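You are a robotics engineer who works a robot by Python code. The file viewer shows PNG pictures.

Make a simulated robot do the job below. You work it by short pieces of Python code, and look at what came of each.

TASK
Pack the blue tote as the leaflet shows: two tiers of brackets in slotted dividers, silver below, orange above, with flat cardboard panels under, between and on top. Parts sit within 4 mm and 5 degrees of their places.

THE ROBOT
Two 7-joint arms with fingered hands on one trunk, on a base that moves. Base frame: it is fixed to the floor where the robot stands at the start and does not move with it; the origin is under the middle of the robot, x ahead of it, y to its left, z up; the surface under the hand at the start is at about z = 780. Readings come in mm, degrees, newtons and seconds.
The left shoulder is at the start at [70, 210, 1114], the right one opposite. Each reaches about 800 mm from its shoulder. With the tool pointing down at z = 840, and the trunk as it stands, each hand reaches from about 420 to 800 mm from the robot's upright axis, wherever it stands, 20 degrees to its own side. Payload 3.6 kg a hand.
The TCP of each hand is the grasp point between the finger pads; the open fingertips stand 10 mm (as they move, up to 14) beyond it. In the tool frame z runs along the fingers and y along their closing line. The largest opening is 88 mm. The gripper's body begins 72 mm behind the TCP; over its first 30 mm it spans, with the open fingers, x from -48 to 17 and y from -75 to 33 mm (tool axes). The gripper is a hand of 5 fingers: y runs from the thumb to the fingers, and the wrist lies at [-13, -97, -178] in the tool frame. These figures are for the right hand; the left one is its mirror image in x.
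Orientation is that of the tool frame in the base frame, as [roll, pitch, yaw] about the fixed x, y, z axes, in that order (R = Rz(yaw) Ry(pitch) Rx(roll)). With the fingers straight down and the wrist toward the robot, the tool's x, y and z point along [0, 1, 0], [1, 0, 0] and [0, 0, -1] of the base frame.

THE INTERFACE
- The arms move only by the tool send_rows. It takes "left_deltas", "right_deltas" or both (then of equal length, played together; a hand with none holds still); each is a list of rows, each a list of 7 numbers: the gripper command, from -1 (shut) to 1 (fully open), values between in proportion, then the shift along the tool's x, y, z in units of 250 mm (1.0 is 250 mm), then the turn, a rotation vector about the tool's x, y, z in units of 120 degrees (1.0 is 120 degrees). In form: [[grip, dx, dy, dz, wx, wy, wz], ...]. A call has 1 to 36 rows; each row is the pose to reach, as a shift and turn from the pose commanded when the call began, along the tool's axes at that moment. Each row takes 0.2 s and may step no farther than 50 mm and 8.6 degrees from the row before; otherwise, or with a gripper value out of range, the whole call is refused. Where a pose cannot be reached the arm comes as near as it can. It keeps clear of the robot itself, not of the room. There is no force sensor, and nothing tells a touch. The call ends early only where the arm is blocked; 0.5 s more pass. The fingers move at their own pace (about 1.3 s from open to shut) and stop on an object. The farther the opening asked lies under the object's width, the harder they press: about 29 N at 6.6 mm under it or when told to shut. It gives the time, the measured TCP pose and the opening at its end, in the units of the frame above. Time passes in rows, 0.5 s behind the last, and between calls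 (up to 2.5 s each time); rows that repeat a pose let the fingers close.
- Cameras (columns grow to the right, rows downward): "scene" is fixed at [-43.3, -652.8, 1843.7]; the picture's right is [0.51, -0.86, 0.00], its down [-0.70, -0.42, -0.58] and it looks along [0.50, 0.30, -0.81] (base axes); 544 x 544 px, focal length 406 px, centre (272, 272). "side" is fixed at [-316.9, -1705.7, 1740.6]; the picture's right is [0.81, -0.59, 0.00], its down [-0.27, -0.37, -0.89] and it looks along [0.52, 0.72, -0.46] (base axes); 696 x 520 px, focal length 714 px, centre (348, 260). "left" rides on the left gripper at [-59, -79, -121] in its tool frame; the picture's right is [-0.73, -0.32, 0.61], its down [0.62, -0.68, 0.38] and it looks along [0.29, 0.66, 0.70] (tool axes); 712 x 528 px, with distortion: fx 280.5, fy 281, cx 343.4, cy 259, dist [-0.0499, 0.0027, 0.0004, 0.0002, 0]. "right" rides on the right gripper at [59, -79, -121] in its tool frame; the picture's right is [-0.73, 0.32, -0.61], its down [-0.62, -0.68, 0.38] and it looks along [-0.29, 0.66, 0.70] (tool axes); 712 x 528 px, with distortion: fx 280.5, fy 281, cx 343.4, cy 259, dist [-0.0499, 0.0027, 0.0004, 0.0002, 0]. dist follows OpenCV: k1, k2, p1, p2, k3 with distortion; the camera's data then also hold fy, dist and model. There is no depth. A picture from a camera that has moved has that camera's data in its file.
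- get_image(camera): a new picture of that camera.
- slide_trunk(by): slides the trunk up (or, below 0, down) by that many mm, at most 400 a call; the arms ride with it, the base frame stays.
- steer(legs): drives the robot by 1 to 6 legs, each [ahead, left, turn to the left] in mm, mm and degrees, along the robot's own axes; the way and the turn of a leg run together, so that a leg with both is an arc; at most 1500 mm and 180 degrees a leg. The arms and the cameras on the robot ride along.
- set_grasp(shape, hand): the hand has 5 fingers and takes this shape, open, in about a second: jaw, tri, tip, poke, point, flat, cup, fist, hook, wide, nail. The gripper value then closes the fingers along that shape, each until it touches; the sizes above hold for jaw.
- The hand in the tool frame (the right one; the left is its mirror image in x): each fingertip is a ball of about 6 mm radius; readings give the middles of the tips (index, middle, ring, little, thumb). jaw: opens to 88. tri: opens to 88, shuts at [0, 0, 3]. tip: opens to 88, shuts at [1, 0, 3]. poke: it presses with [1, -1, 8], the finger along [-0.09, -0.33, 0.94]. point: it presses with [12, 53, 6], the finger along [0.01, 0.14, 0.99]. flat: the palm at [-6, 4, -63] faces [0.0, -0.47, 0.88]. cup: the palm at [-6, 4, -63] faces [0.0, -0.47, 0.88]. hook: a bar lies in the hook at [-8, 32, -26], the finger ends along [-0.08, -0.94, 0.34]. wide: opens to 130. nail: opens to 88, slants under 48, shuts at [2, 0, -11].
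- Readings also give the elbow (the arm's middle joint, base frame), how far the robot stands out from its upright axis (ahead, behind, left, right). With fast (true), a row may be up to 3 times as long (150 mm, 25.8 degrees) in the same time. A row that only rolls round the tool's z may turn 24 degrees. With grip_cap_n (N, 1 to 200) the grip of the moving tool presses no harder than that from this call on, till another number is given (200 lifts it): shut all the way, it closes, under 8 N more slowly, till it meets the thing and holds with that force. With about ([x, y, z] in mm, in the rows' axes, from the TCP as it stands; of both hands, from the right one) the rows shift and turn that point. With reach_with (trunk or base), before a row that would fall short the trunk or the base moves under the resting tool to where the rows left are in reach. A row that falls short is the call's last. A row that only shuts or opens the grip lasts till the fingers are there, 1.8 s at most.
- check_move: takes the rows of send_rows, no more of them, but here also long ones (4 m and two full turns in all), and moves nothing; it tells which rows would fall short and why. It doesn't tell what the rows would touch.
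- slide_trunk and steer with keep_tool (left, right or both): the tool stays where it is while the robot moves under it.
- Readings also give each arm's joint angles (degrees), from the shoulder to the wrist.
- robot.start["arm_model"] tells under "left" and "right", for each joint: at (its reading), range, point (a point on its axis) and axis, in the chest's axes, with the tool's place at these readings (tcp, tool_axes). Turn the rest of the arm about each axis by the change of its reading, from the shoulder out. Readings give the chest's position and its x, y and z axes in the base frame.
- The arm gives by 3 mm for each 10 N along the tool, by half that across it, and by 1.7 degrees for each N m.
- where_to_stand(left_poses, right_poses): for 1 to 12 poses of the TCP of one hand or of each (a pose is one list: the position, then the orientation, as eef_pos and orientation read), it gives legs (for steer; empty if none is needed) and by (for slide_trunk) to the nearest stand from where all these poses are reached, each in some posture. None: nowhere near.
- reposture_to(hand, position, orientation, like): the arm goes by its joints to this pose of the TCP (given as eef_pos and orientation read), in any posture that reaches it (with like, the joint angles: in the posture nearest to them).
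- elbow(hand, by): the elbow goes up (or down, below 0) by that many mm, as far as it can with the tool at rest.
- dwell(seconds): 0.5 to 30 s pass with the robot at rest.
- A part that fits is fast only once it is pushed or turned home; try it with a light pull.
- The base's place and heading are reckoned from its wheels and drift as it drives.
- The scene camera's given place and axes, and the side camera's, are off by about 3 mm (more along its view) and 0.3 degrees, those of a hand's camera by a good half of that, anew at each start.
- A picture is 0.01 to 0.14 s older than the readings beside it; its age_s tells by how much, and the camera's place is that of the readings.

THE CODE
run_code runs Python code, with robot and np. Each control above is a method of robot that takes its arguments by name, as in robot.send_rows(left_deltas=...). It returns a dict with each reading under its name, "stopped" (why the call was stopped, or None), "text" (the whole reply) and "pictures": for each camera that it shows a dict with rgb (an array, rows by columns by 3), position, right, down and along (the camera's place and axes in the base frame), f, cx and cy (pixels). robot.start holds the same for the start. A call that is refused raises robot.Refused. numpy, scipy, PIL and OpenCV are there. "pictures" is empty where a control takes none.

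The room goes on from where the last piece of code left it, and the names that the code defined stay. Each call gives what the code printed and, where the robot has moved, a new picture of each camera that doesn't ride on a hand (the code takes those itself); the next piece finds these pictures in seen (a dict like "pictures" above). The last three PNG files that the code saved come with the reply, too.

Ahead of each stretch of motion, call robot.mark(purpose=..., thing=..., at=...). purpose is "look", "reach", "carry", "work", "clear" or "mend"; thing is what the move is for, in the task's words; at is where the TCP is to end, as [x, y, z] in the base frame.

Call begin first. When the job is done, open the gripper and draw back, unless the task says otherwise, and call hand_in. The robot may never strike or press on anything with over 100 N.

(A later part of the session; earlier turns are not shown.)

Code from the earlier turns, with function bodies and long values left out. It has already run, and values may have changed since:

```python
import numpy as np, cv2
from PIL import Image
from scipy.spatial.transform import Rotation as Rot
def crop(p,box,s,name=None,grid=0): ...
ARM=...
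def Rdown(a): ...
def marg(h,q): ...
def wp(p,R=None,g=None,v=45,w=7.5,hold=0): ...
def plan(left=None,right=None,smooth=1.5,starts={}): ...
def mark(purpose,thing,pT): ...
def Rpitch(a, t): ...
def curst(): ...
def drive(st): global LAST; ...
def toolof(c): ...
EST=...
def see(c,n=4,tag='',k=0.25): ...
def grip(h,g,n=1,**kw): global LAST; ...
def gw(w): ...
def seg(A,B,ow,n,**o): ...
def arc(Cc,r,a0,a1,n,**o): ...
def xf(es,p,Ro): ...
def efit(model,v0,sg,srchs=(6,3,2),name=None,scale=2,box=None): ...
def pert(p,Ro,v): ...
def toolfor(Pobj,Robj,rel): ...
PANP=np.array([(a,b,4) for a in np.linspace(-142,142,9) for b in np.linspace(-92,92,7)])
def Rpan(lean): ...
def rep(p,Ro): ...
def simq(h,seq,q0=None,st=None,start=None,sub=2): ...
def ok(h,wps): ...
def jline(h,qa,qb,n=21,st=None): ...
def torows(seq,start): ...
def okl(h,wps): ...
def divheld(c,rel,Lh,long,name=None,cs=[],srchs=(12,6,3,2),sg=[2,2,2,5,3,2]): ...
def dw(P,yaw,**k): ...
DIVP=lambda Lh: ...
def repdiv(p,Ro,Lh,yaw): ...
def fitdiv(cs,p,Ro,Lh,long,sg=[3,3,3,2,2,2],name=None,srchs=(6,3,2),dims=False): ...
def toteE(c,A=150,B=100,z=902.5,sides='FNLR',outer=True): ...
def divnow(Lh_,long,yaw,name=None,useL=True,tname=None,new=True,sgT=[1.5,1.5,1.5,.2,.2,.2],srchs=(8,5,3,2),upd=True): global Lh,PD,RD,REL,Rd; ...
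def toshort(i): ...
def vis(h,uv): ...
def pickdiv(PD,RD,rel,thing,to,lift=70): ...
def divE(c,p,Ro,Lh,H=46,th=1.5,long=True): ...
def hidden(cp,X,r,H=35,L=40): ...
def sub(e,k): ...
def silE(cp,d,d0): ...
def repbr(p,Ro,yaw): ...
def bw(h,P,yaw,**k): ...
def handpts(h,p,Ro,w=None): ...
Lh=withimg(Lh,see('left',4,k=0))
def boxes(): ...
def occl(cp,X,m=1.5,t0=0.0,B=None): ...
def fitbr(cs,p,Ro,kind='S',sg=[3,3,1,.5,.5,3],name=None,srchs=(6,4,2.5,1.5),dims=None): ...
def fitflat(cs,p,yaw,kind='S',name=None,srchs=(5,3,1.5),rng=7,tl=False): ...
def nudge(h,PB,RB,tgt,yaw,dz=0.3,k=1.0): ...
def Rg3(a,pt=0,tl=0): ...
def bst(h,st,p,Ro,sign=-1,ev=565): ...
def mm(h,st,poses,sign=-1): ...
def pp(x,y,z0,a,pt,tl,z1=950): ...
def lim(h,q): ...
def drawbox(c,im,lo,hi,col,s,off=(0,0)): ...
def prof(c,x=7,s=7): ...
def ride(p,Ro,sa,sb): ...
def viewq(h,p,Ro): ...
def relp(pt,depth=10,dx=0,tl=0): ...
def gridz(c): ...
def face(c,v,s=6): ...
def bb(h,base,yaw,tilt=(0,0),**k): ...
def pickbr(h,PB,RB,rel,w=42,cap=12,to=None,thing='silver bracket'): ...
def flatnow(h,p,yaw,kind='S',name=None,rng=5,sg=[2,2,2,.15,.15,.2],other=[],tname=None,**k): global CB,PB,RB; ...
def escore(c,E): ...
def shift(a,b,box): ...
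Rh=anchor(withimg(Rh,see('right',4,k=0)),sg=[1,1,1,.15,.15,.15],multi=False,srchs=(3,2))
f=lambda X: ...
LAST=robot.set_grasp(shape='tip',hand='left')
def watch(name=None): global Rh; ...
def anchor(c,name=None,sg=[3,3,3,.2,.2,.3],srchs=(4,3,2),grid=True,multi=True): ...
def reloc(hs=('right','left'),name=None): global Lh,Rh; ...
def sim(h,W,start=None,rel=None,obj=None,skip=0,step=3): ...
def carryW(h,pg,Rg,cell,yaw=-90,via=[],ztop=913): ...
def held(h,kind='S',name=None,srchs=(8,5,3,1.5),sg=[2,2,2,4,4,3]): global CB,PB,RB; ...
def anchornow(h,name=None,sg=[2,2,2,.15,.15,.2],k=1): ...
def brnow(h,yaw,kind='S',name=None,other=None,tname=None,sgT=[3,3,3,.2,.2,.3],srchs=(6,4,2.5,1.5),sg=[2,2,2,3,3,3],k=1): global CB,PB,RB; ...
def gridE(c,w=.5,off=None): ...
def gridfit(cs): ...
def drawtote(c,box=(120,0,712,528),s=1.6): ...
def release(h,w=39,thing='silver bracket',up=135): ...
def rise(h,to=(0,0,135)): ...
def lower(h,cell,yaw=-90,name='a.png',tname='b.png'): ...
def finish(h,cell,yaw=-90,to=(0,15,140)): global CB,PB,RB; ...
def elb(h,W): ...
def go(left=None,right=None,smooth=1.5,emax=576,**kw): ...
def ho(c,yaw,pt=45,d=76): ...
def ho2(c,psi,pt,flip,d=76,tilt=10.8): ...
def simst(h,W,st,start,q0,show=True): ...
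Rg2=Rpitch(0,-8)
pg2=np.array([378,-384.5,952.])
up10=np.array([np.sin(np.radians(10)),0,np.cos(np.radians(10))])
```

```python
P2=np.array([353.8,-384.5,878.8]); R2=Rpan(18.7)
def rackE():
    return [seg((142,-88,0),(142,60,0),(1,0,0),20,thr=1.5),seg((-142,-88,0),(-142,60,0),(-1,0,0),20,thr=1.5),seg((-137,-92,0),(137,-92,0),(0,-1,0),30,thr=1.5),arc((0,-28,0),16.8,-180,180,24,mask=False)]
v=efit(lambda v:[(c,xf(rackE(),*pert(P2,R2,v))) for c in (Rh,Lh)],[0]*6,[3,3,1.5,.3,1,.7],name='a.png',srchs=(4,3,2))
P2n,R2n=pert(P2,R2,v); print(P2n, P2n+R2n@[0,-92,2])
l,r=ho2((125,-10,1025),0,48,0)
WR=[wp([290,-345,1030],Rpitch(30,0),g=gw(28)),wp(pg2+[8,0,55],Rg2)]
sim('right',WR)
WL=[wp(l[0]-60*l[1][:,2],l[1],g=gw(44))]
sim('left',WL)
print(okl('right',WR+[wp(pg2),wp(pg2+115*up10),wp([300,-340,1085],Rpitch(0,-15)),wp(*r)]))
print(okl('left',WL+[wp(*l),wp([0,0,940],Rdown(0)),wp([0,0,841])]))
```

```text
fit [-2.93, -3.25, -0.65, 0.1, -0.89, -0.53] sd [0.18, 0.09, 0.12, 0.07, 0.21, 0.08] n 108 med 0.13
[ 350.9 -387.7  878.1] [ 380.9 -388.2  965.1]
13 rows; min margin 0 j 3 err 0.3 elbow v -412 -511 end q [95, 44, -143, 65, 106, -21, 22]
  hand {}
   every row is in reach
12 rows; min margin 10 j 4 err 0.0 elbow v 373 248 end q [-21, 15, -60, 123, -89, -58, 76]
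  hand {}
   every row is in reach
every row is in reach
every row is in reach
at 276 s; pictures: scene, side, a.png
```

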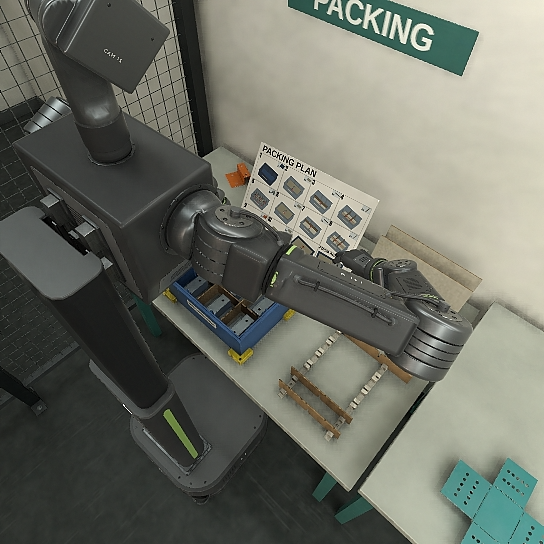

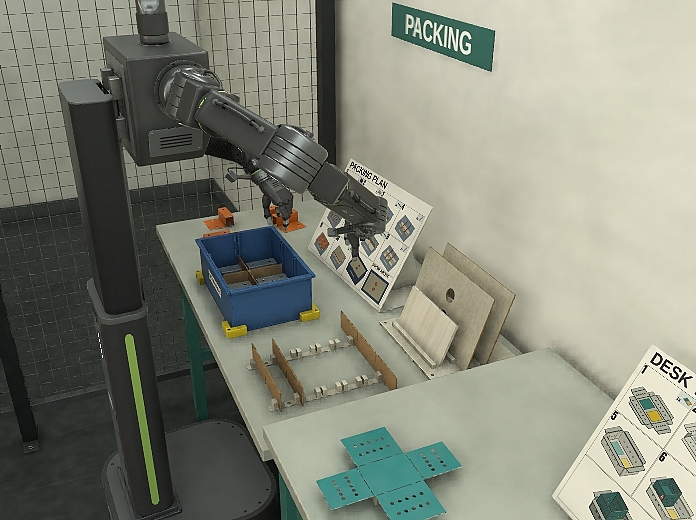

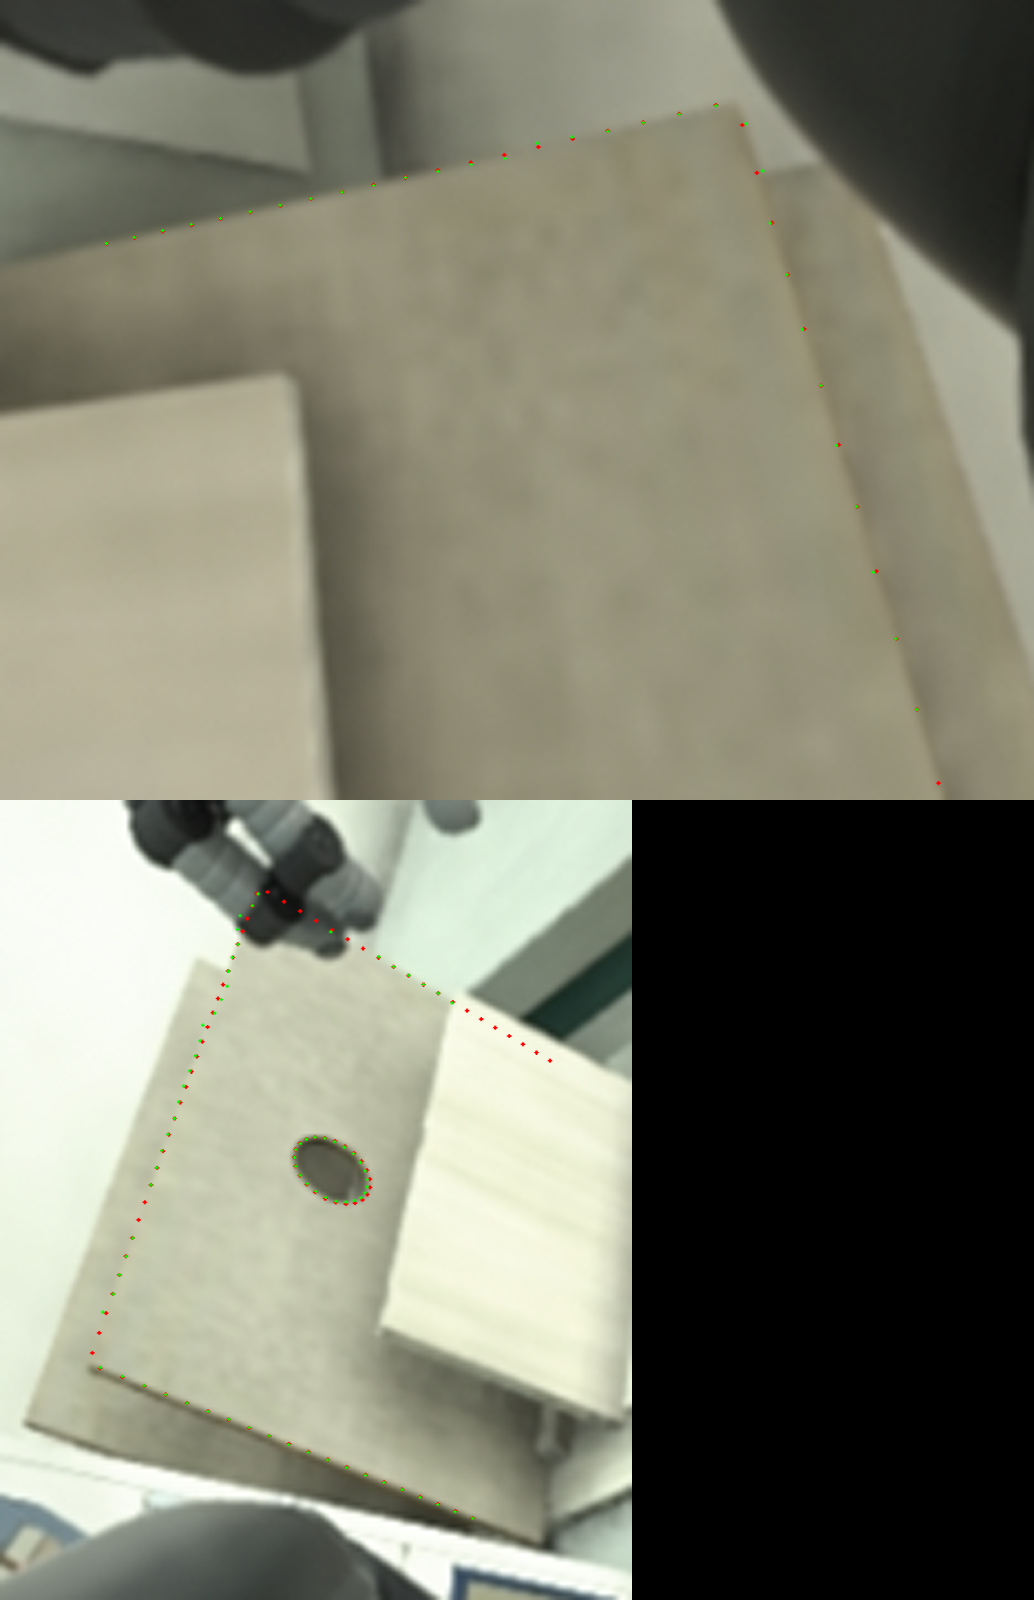

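```python
P2,R2=P2n,R2n
pg2=P2+R2@[0,-92+16,2]; print(pg2)
WR=[wp([290,-347,1025],Rpitch(30,0),g=gw(28)),wp(pg2+[12,0,48],Rg2)]
mark('reach','middle cardboard panel',pg2)
go(left=WL,right=WR)
c=see('right',4,k=.5)
def rackE2():
    return [seg((142,-88,0),(142,60,0),(1,0,0),20,thr=1.5),seg((-142,-88,0),(-142,60,0),(-1,0,0),20,thr=1.5),seg((-137,-92,0),(137,-92,0),(0,-1,0),40,thr=1.5),arc((0,-28,0),16.8,-180,180,24)]
v=efit(lambda v:[(c,xf(rackE2(),*pert(P2,R2,v)))],[0]*6,[2,2,1.5,.3,.5,.4],name='a.png',srchs=(4,3,2))
Image.fromarray(np.hstack([c['rgb'],see('left',2)['rgb']])).save('b.png')
```

```text
[ 376.  -388.1  949.9]
left est [  80.4  -10.  1065.1] read-est [ 1.4 -0.   1.5] [-0.0, -0.1, -0.21] w 42.7 q [-20, 16, -61, 124, -88, -58, 75] elb [-271.  251. 1090.]
right est [ 388.  -388.1  997.9] read-est [-0.5 -0.5 -2.3] [-0.1, -0.0, 0.09] w 28.7 q [84, 50, -121, 63, 90, -29, 23] elb [  65. -429. 1338.]
t 279.0 chest [-235.  -17. 1379.] stopped None
fit [-2.04, -0.3, 0.33, -0.14, 0.31, -0.12] sd [0.06, 0.11, 0.16, 0.06, 0.07, 0.03] n 96 med 0.09
at 279 s; pictures: scene, side, a.png, b.png
```

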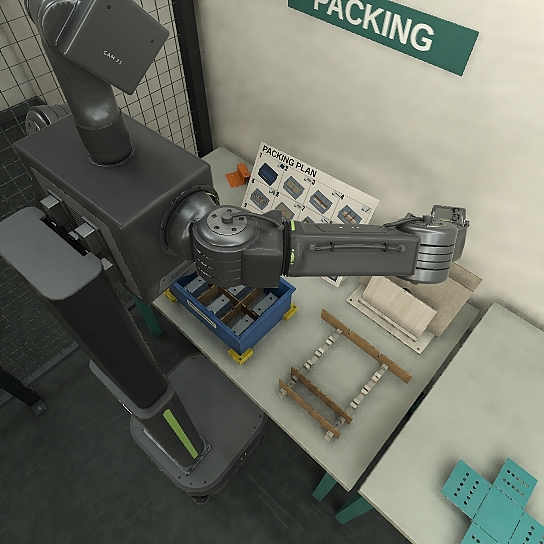

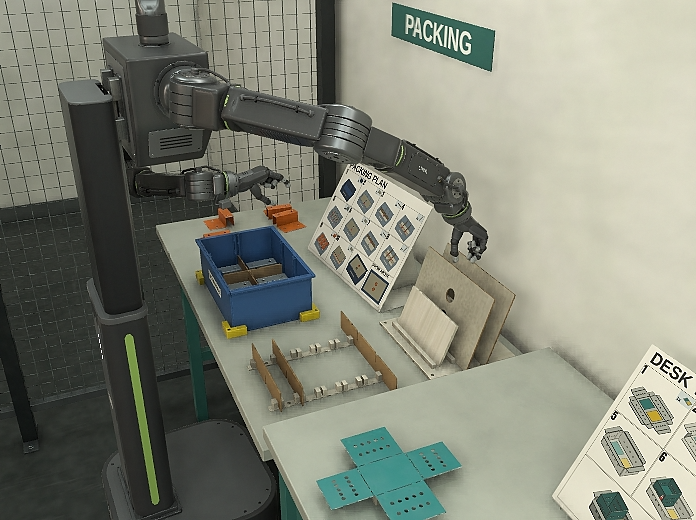

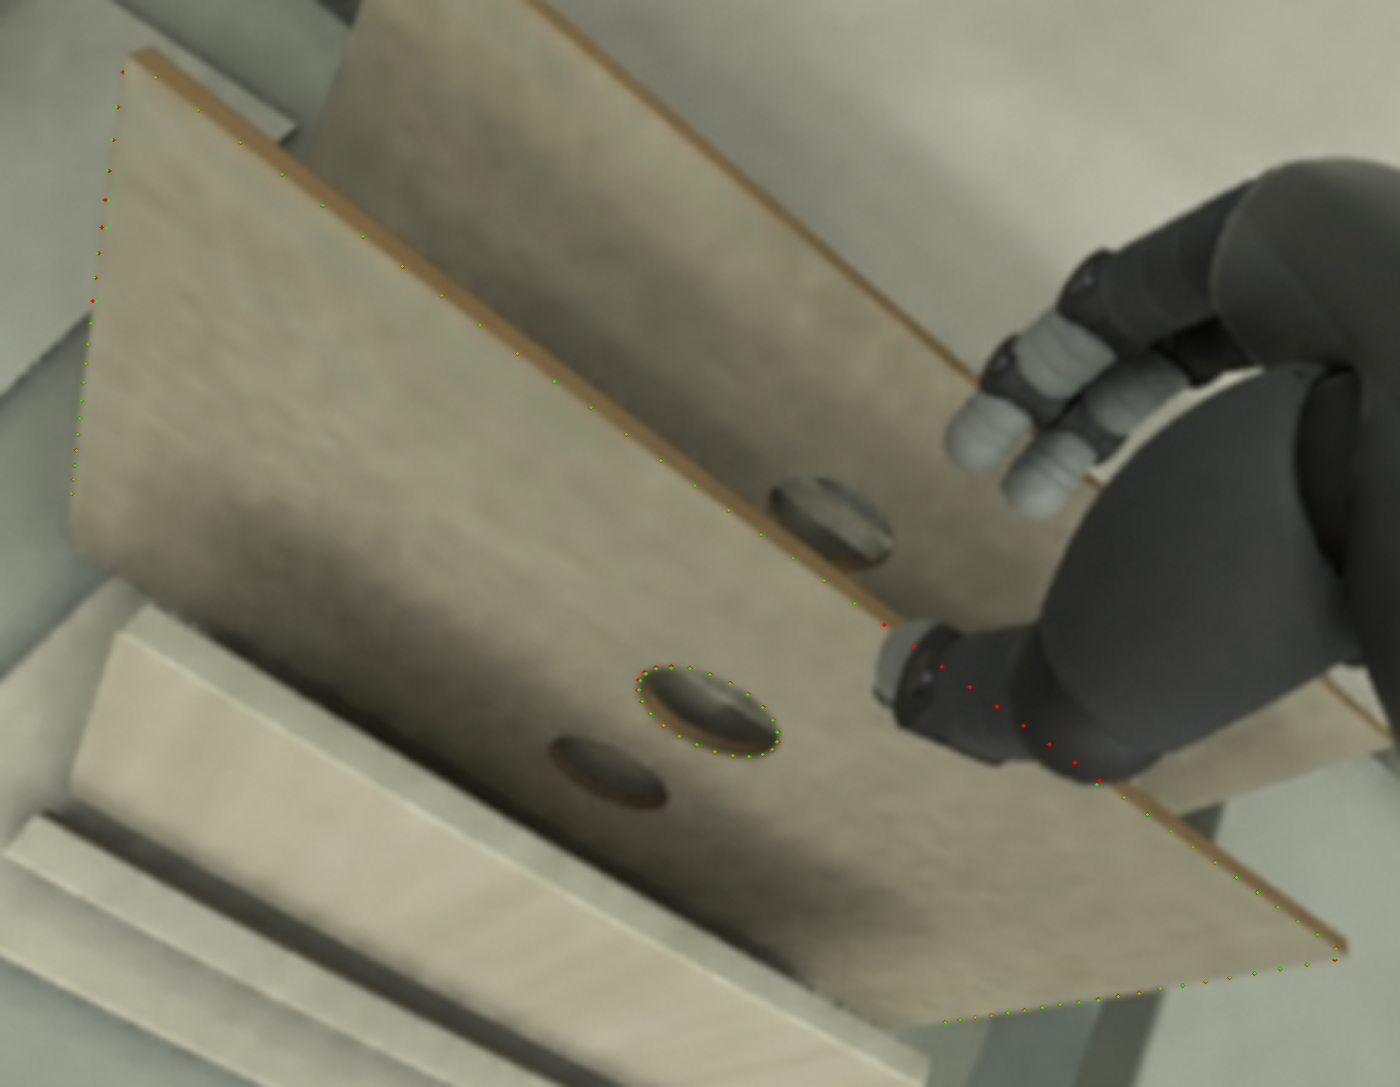

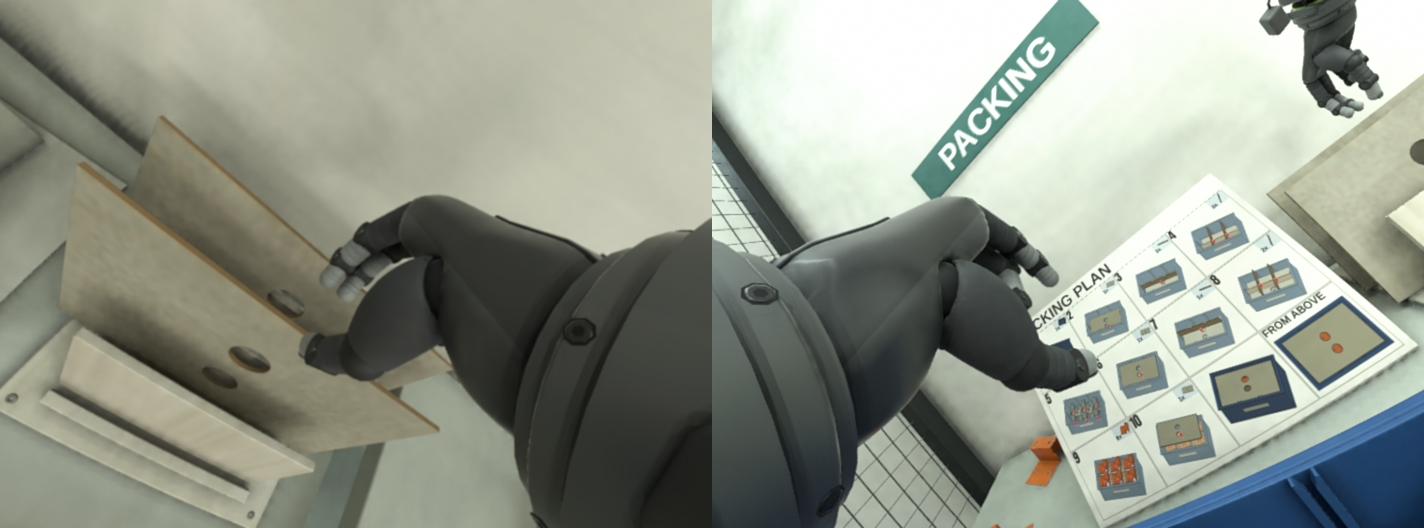

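```python
P2,R2=pert(P2,R2,v)
P3=np.array([401,-388,878.]); R3=Rpan(20.4)
v3=efit(lambda v:[(c,xf([seg((142,-88,0),(142,-40,0),(1,0,0),10,thr=1.5),seg((-137,-92,0),(137,-92,0),(0,-1,0),40,thr=1.5),arc((0,-28,0),16.8,-180,60,24)],*pert(P3,R3,v)))],[0]*6,[3,3,1,.3,.5,.4],srchs=(5,3,2))
P3,R3=pert(P3,R3,v3); print('p3',P3,P3+R3@[0,-92,2])
Cp2=c
pg2=P2+R2@[0,-92+16,2]; print(pg2)
go(right=[wp(pg2+[6,0,26],Rg2,g=gw(24),v=12),wp(pg2,v=10)],k=0)
grip('right',-1,grip_cap_n=200)
up13=np.array([np.sin(np.radians(13)),0,np.cos(np.radians(13))])
mark('carry','middle cardboard panel',r[0])
t,Rt=EST['right']; REL=(Rt.T@(P2-t),Rt.T@R2)
go(right=[wp(pg2+12*up13,v=6),wp(pg2+122*up13,v=22)],k=0)
c=see('right',4,k=.3); t,Rt=toolof(c)
def heldE():
    return [seg((142,-88,0),(142,88,0),(1,0,0),24,thr=1.5),seg((-142,-88,0),(-142,88,0),(-1,0,0),24,thr=1.5),seg((-137,-92,0),(137,-92,0),(0,-1,0),40,thr=1.5),seg((-137,92,0),(137,92,0),(0,1,0),40,thr=1.5),arc((0,-28,0),16.8,-180,180,24),arc((0,28,0),16.8,-180,180,24)]
PP,PR=t+Rt@REL[0],Rt@REL[1]
v=efit(lambda v:[(c,xf(heldE(),*pert(PP,PR,v)))],[0]*6,[4,4,4,3,4,2],name='a.png',srchs=(12,6,3,2))
PP,PR=pert(PP,PR,v); REL=(Rt.T@(PP-t),Rt.T@PR); print(PP,PP+PR@[0,92,0],REL[0],np.degrees(Rot.from_matrix(REL[1]).as_rotvec()))
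```

```text
fit [-1.48, -0.84, -0.0, -0.03, -0.98, -0.58] sd [0.29, 0.24, 0.46, 0.14, 0.2, 0.1] n 49 med 0.13
p3 [ 399.5 -388.8  878. ] [ 432.  -389.1  964.1]
[ 374.4 -388.3  950.1]
right est [ 374.4 -388.3  950.1] read-est [-0.3 -0.5  1.8] [-0.0, 0.1, 0.19] w 25.0 q [78, 48, -122, 60, 90, -24, 24] elb [  71. -421. 1320.]
t 281.2 chest [-235.  -17. 1379.] stopped None
right est [ 374.4 -388.3  950.1] read-est [-0.4 -0.4  1.8] [-0.0, 0.1, 0.19] w 2.0 q [78, 48, -122, 60, 90, -24, 24] elb [  71. -421. 1320.]
t 282.8 chest [-235.  -17. 1379.] stopped None
[[4.6, 4.0, 2.7], [-11.4, 4.2, 1.7], [-21.0, -5.9, -47.6], [-30.2, -6.9, -54.0], [0.0, -6.0, 2.2]]
right est [ 401.8 -388.3 1069. ] read-est [2.  0.  3.9] [0.0, -0.0, 0.19] w 0.1 q [92, 52, -119, 66, 92, -38, 21] elb [  62. -435. 1374.]
t 285.2 chest [-234.  -16. 1382.] stopped None
fit [0.85, -1.98, 2.38, -0.13, -1.3, 1.03] sd [0.04, 0.1, 0.11, 0.05, 0.04, 0.03] n 128 med 0.29
[ 377.7 -389.7 1000.2] [ 351.1 -390.1  912.2] [ -1.7 -14.8  72. ] [  0.1 116.9 136.4]
at 285 s; pictures: scene, side, a.png
```

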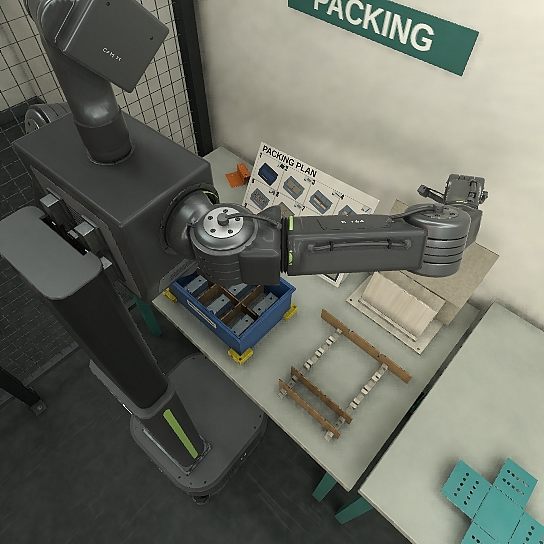

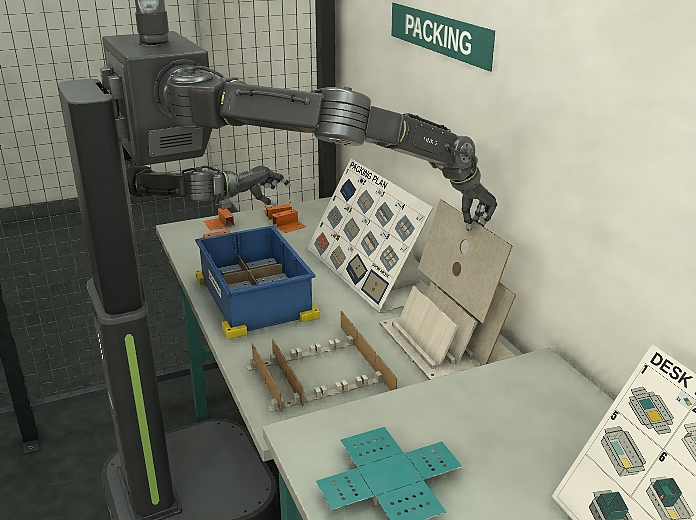

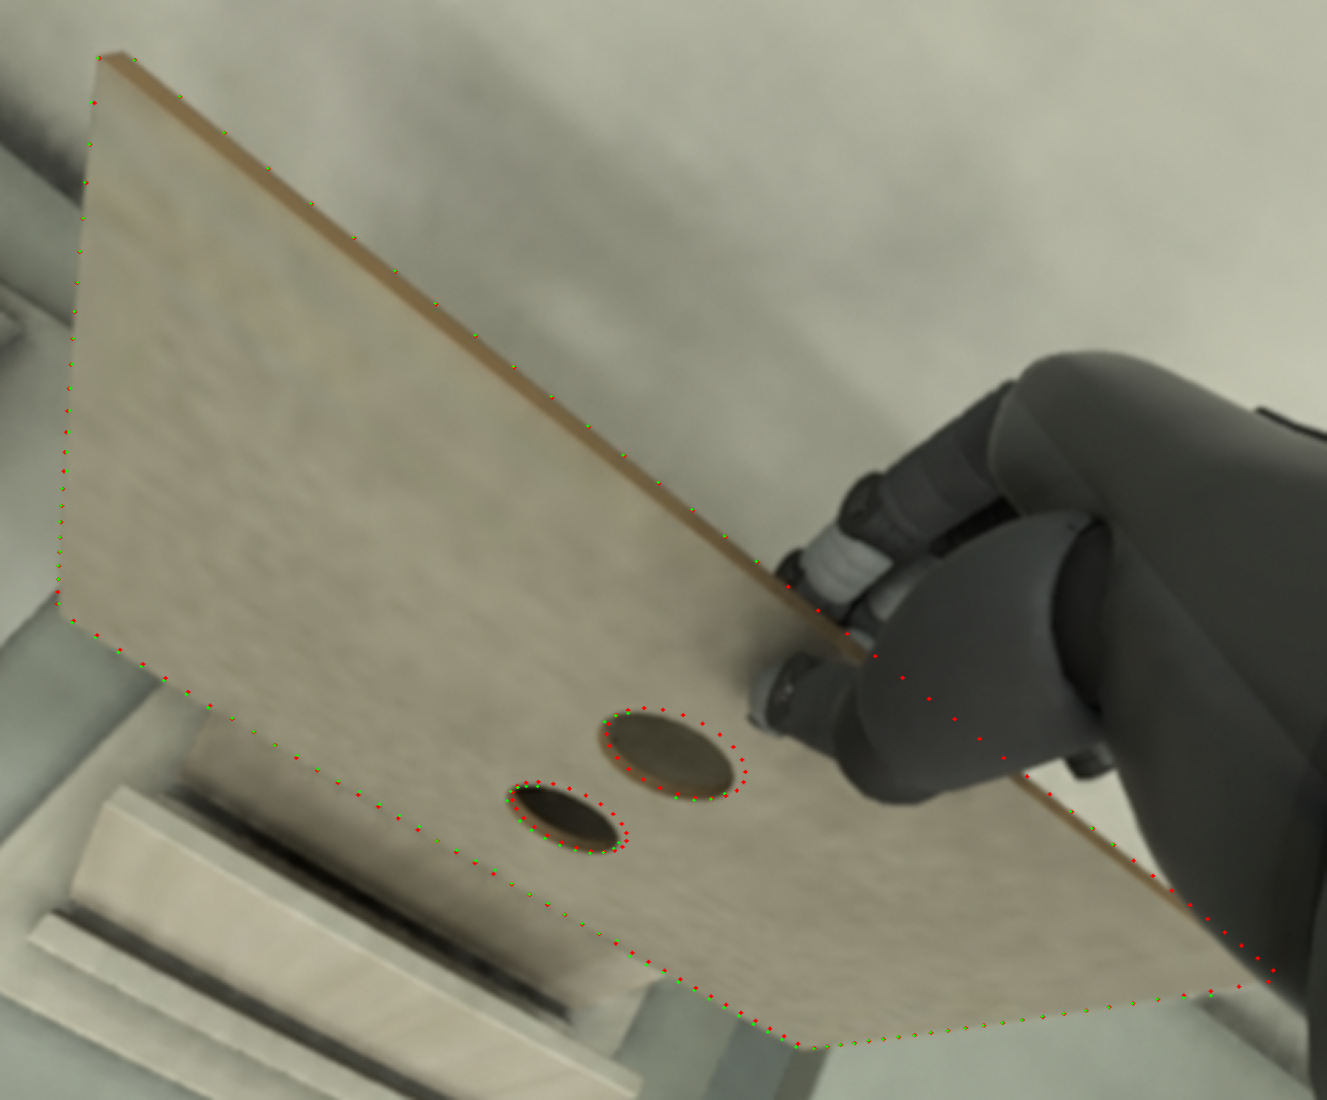

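```python
def heldE(back=True):
    return [seg((142,-88,0),(142,88,0),(1,0,0),24,thr=1.5),seg((-142,-88,0),(-142,88,0),(-1,0,0),24,thr=1.5),seg((-137,-92,4*back),(137,-92,4*back),(0,-1,0),40,thr=1.5),seg((-137,92,0),(137,92,0),(0,1,0),40,thr=1.5),arc((0,-28,0),16.8,-180,180,24),arc((0,28,0),16.8,-180,180,24)]
v=efit(lambda v:[(c,xf(heldE(),*pert(PP,PR,v)))],[0]*6,[4,4,4,3,4,2],name='a.png',srchs=(4,3,2))
PP,PR=pert(PP,PR,v); REL=(Rt.T@(PP-t),Rt.T@PR); print(PP,PP+PR@[0,92,0],REL[0],'lean',np.degrees(np.arcsin(-PR[0,1])))
print(np.round(PR,3))
# wanted: panel front centre at c, lean 42 deg
cH=np.array([125,-10,1025.]); rr=toolfor(cH,Rpan(42),REL); print(rr[0],r[0])
WR=[wp([345,-380,1080],Rpitch(0,-12),v=30),wp([255,-270,1085],Rpitch(0,-20)),wp(rr[0]+[5,-25,0],rr[1]),wp(*rr,v=15)]
sim('right',WR,rel=REL,obj=PANP)
```

```text
fit [-0.91, 0.33, -3.75, -0.18, -0.11, -0.1] sd [0.03, 0.07, 0.09, 0.05, 0.03, 0.02] n 142 med 0.2
[ 376.8 -389.3  996.5] [ 350.3 -390.   908.4] [ -1.4 -15.2  75.8] lean 16.73838628395367
[[ 0.  -0.3  1. ]
 [-1.  -0.   0. ]
 [ 0.  -1.  -0.3]]
[ 179.3   -9.2 1080.1] [ 175.9  -10.  1081.5]
14 rows; min margin 15 j 6 err 0.2 elbow v -285 -469 end q [96, 20, -115, 103, 86, -66, 87]
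  hand {}
  load {'leaf': (44, 0), 'tote': (41, 8)}
   every row is in reach
at 285 s; pictures: scene, side, a.png
```

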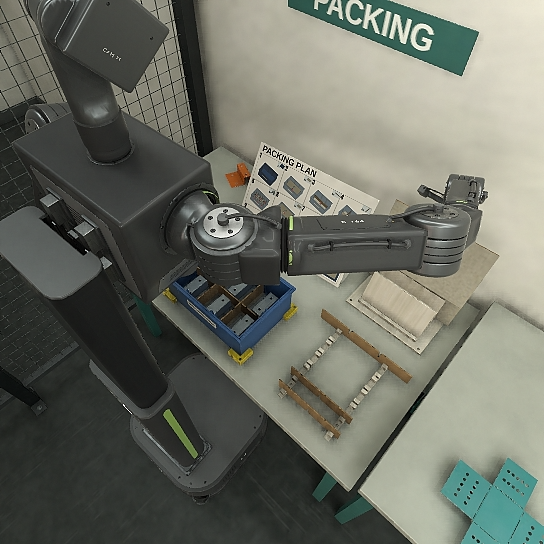

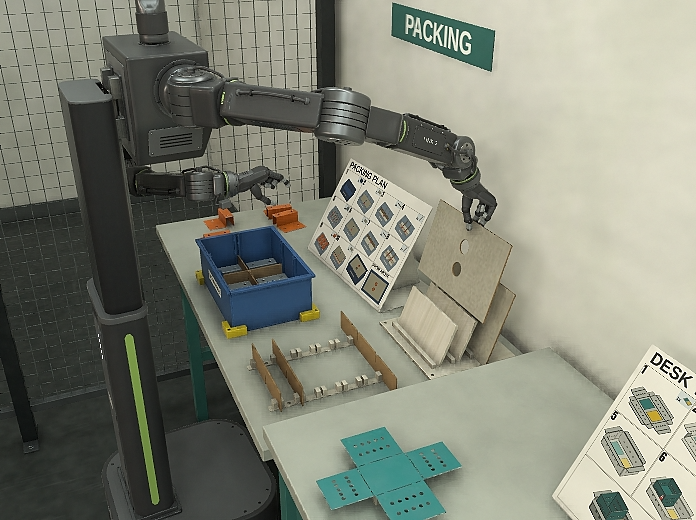

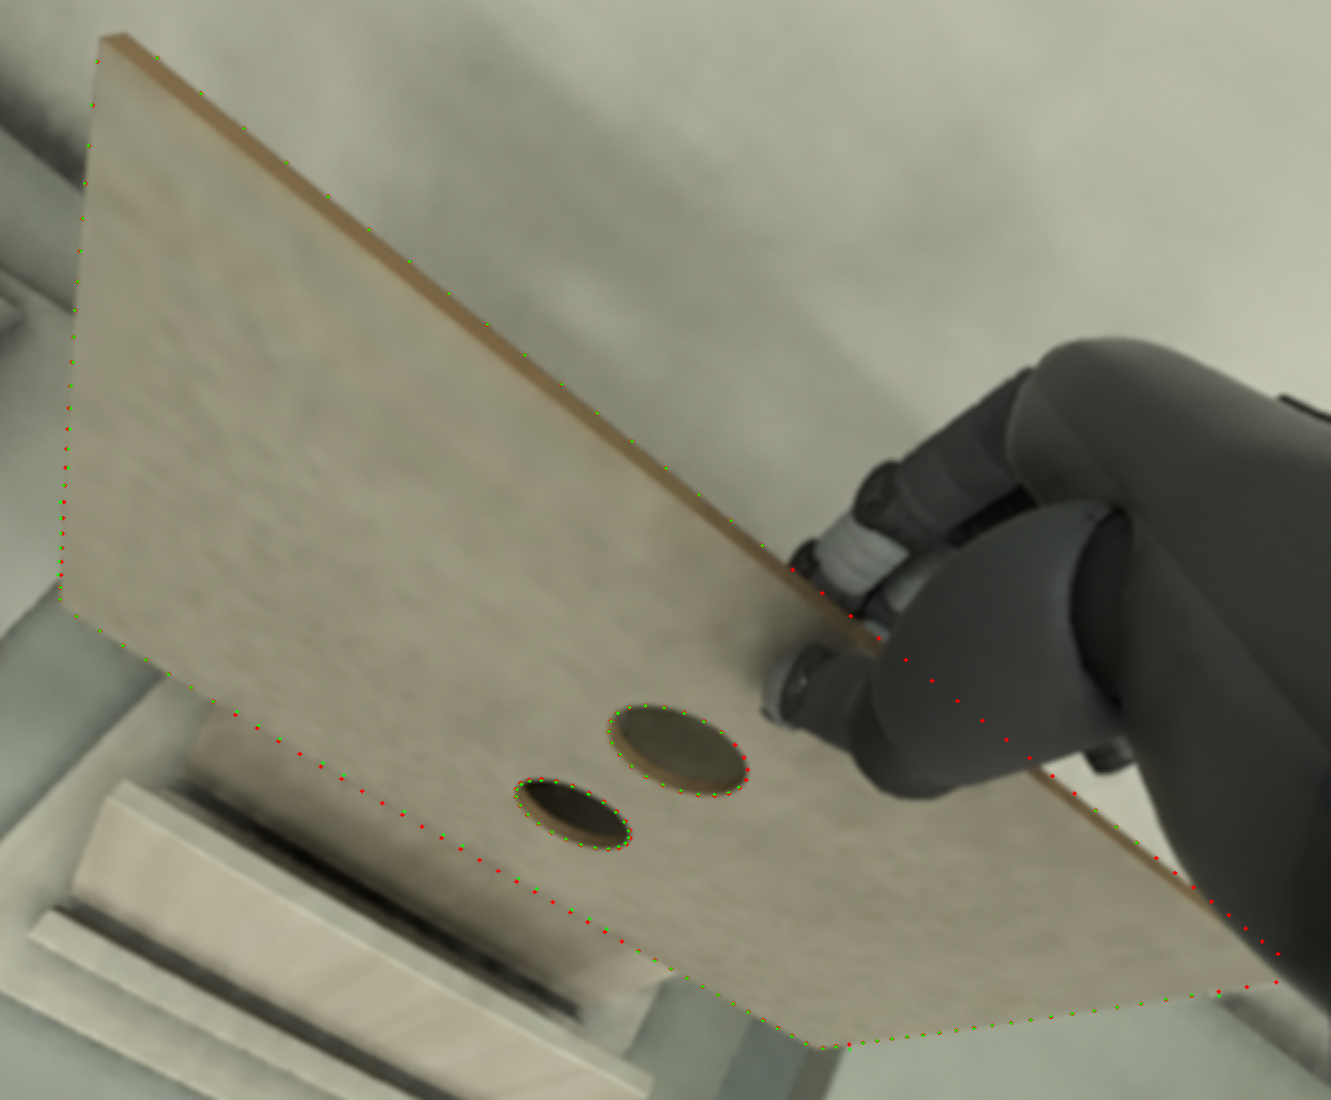

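```python
mark('carry','middle cardboard panel',rr[0])
go(right=WR)
cR=see('right',4,k=.3); t,Rt=toolof(cR); PP,PR=t+Rt@REL[0],Rt@REL[1]
v=efit(lambda v:[(cR,xf(heldE(),*pert(PP,PR,v)))],[0]*6,[4,4,4,3,4,2],name='a.png',srchs=(8,4,3,2))
PP,PR=pert(PP,PR,v); REL=(Rt.T@(PP-t),Rt.T@PR); print(PP,REL[0],'lean',np.degrees(np.arcsin(-PR[0,1])))
cL=see('left',4,k=.3)
v=efit(lambda v:[(cL,xf(heldE(0),*pert(PP,PR,v)))],[0]*6,[4,4,4,1,1,1],name='b.png',srchs=(8,4,3,2))
PL,RL=pert(PP,PR,v); print(PL)
```

```text
right est [ 179.3   -9.2 1080.1] read-est [0.6 0.9 0.5] [-0.09, 0.01, -0.1] w 0.1 q [96, 20, -114, 104, 86, -67, 87] elb [ 142. -288. 1396.]
t 289.2 chest [-235.  -15. 1378.] stopped None
fit [1.22, 0.01, -1.02, 0.47, -1.23, 0.7] sd [0.04, 0.07, 0.09, 0.04, 0.03, 0.02] n 149 med 0.17
[ 126.4   -9.2 1024.2] [ -1.4 -13.6  76. ] lean 40.7714620980301
fit [0.7, 1.03, -0.7, 0.05, 0.01, 0.3] sd [0.05, 0.07, 0.05, 0.04, 0.07, 0.05] n 115 med 0.13
[ 127.1   -8.2 1023.5]
at 289 s; pictures: scene, side, a.png, b.png
```

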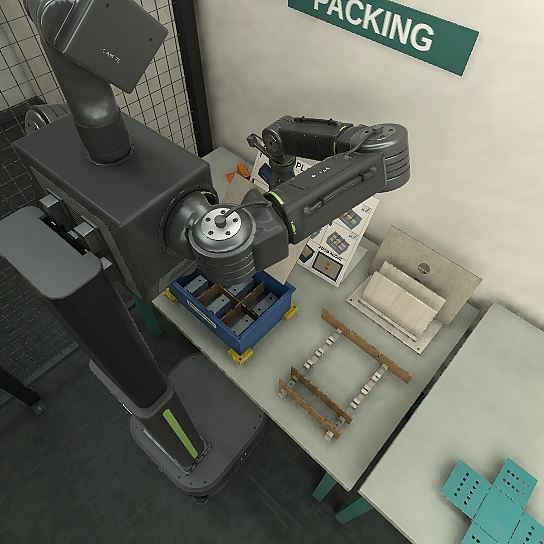

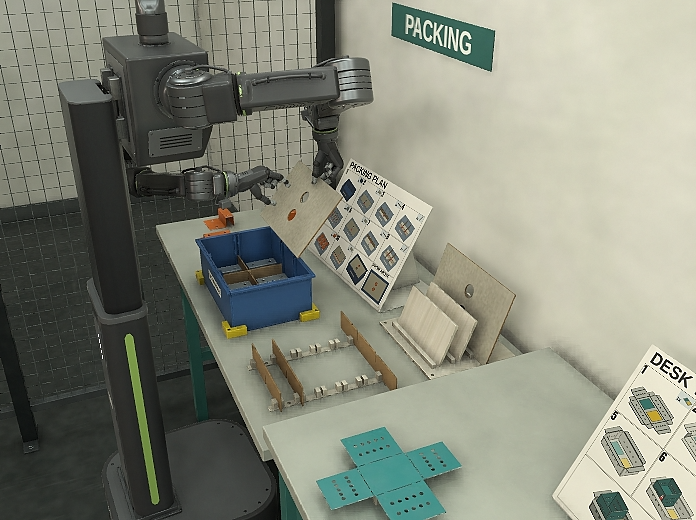

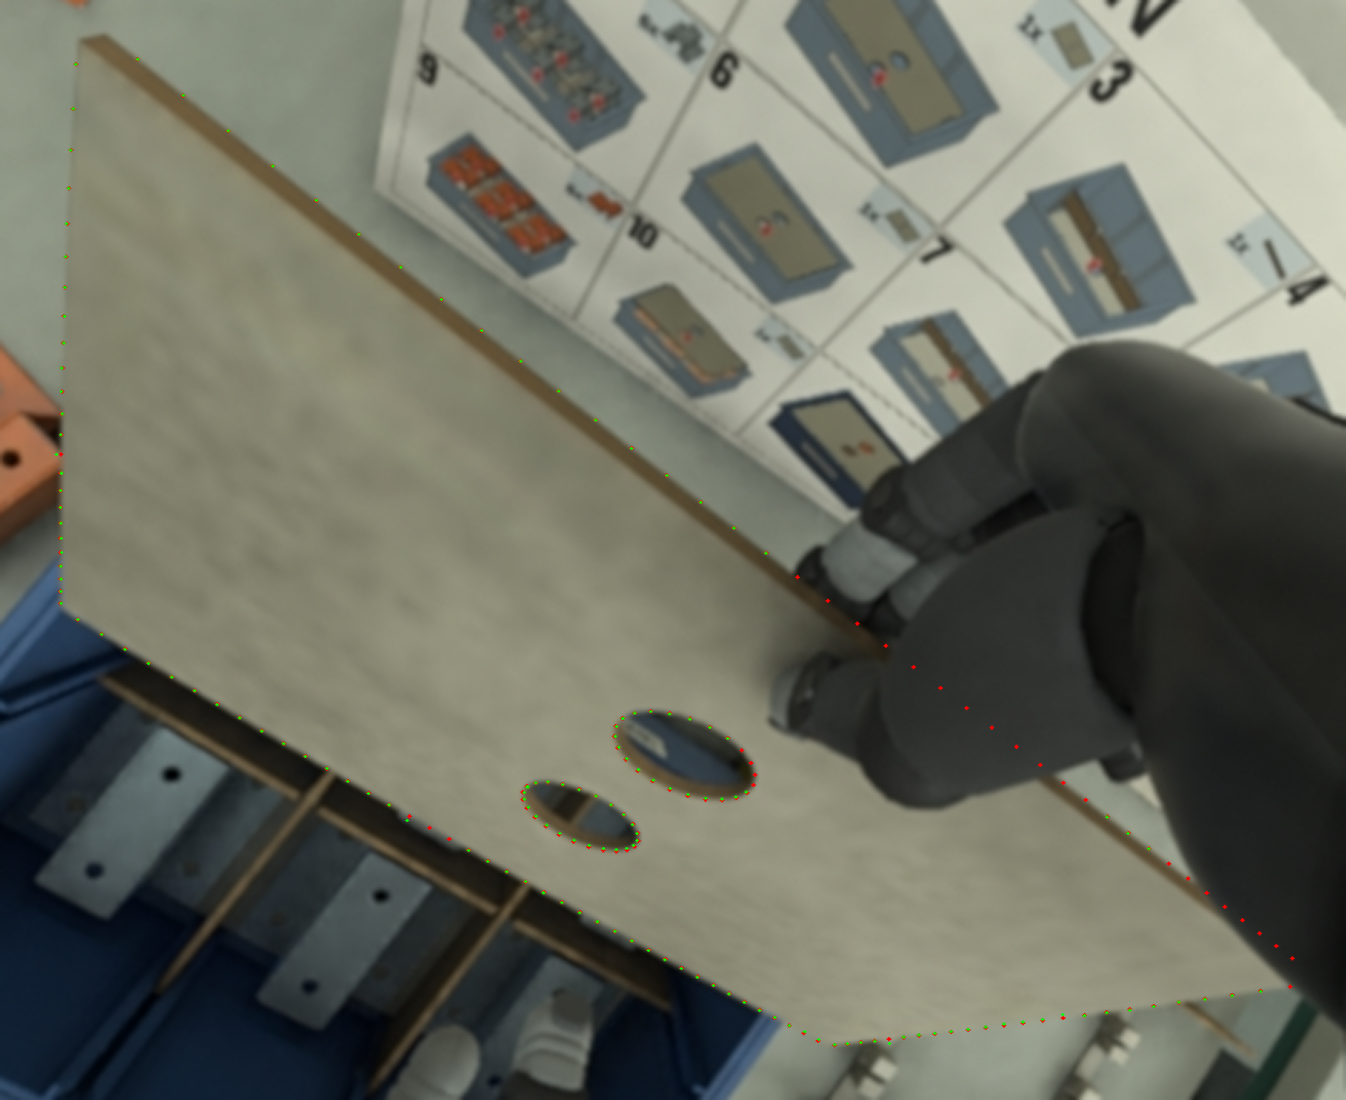

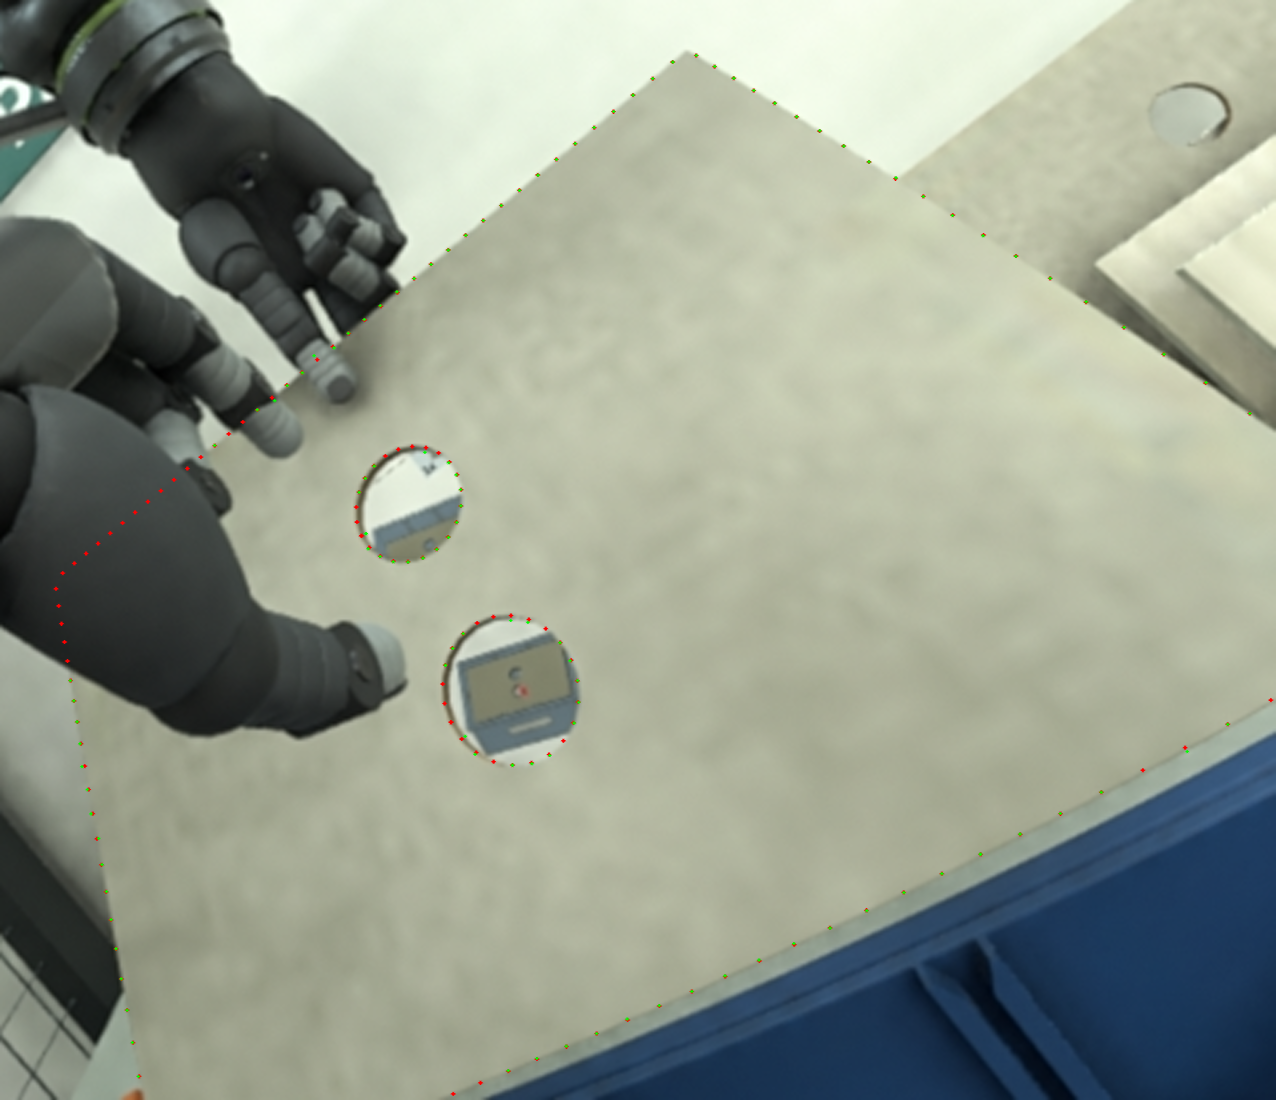

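```python
print(LAST['left_fingertips'])
FL=np.diag([-1.,-1,1]); RLt=RL@FL; pL=PL+RL[:,2]*1.5
mark('reach','middle cardboard panel',pL)
go(left=[wp(pL-20*RLt[:,2],RLt,g=gw(40),v=20),wp(pL,v=8)],k=0)
cL=see('left',4,k=0); t,Rt=toolof(cL)
v=efit(lambda v:[(cL,xf(heldE(0),*pert(PL,RL,v)))],[0]*6,[4,4,4,1,1,1],name='b.png',srchs=(6,3,2))
PL,RL=pert(PL,RL,v); RELL=(Rt.T@(PL-t),Rt.T@RL); print(RELL[0],np.degrees(Rot.from_matrix(RELL[1]@FL).as_rotvec()),LAST['left_fingertips'])
cR=see('right',4,k=0); crop(cR,(150,200,450,500),4,'a.png');
```

```text
[[0.2, 27.2, 3.7], [7.1, -3.6, -40.4], [20.6, -6.5, -47.5], [30.7, -7.3, -51.8], [0.9, -29.2, 2.5]]
left est [ 128.2   -8.2 1022.5] read-est [-1.  -0.2  0.1] [-0.09, 0.12, 0.06] w 40.2 q [-14, 13, -57, 112, -88, -56, 83] elb [-240.  245. 1080.]
t 292.0 chest [-234.  -15. 1378.] stopped None
fit [0.47, -1.77, -0.12, -1.08, -0.52, 0.74] sd [0.05, 0.06, 0.05, 0.04, 0.05, 0.04] n 85 med 0.12
[-1.8  0.2 -1.1] [-0.5 -0.1 -1.3] [[0.2, 27.2, 3.7], [7.1, -3.6, -40.4], [20.6, -6.5, -47.5], [30.7, -7.3, -51.8], [0.3, -27.1, 2.6]]
at 292 s; pictures: scene, side, b.png, a.png
```

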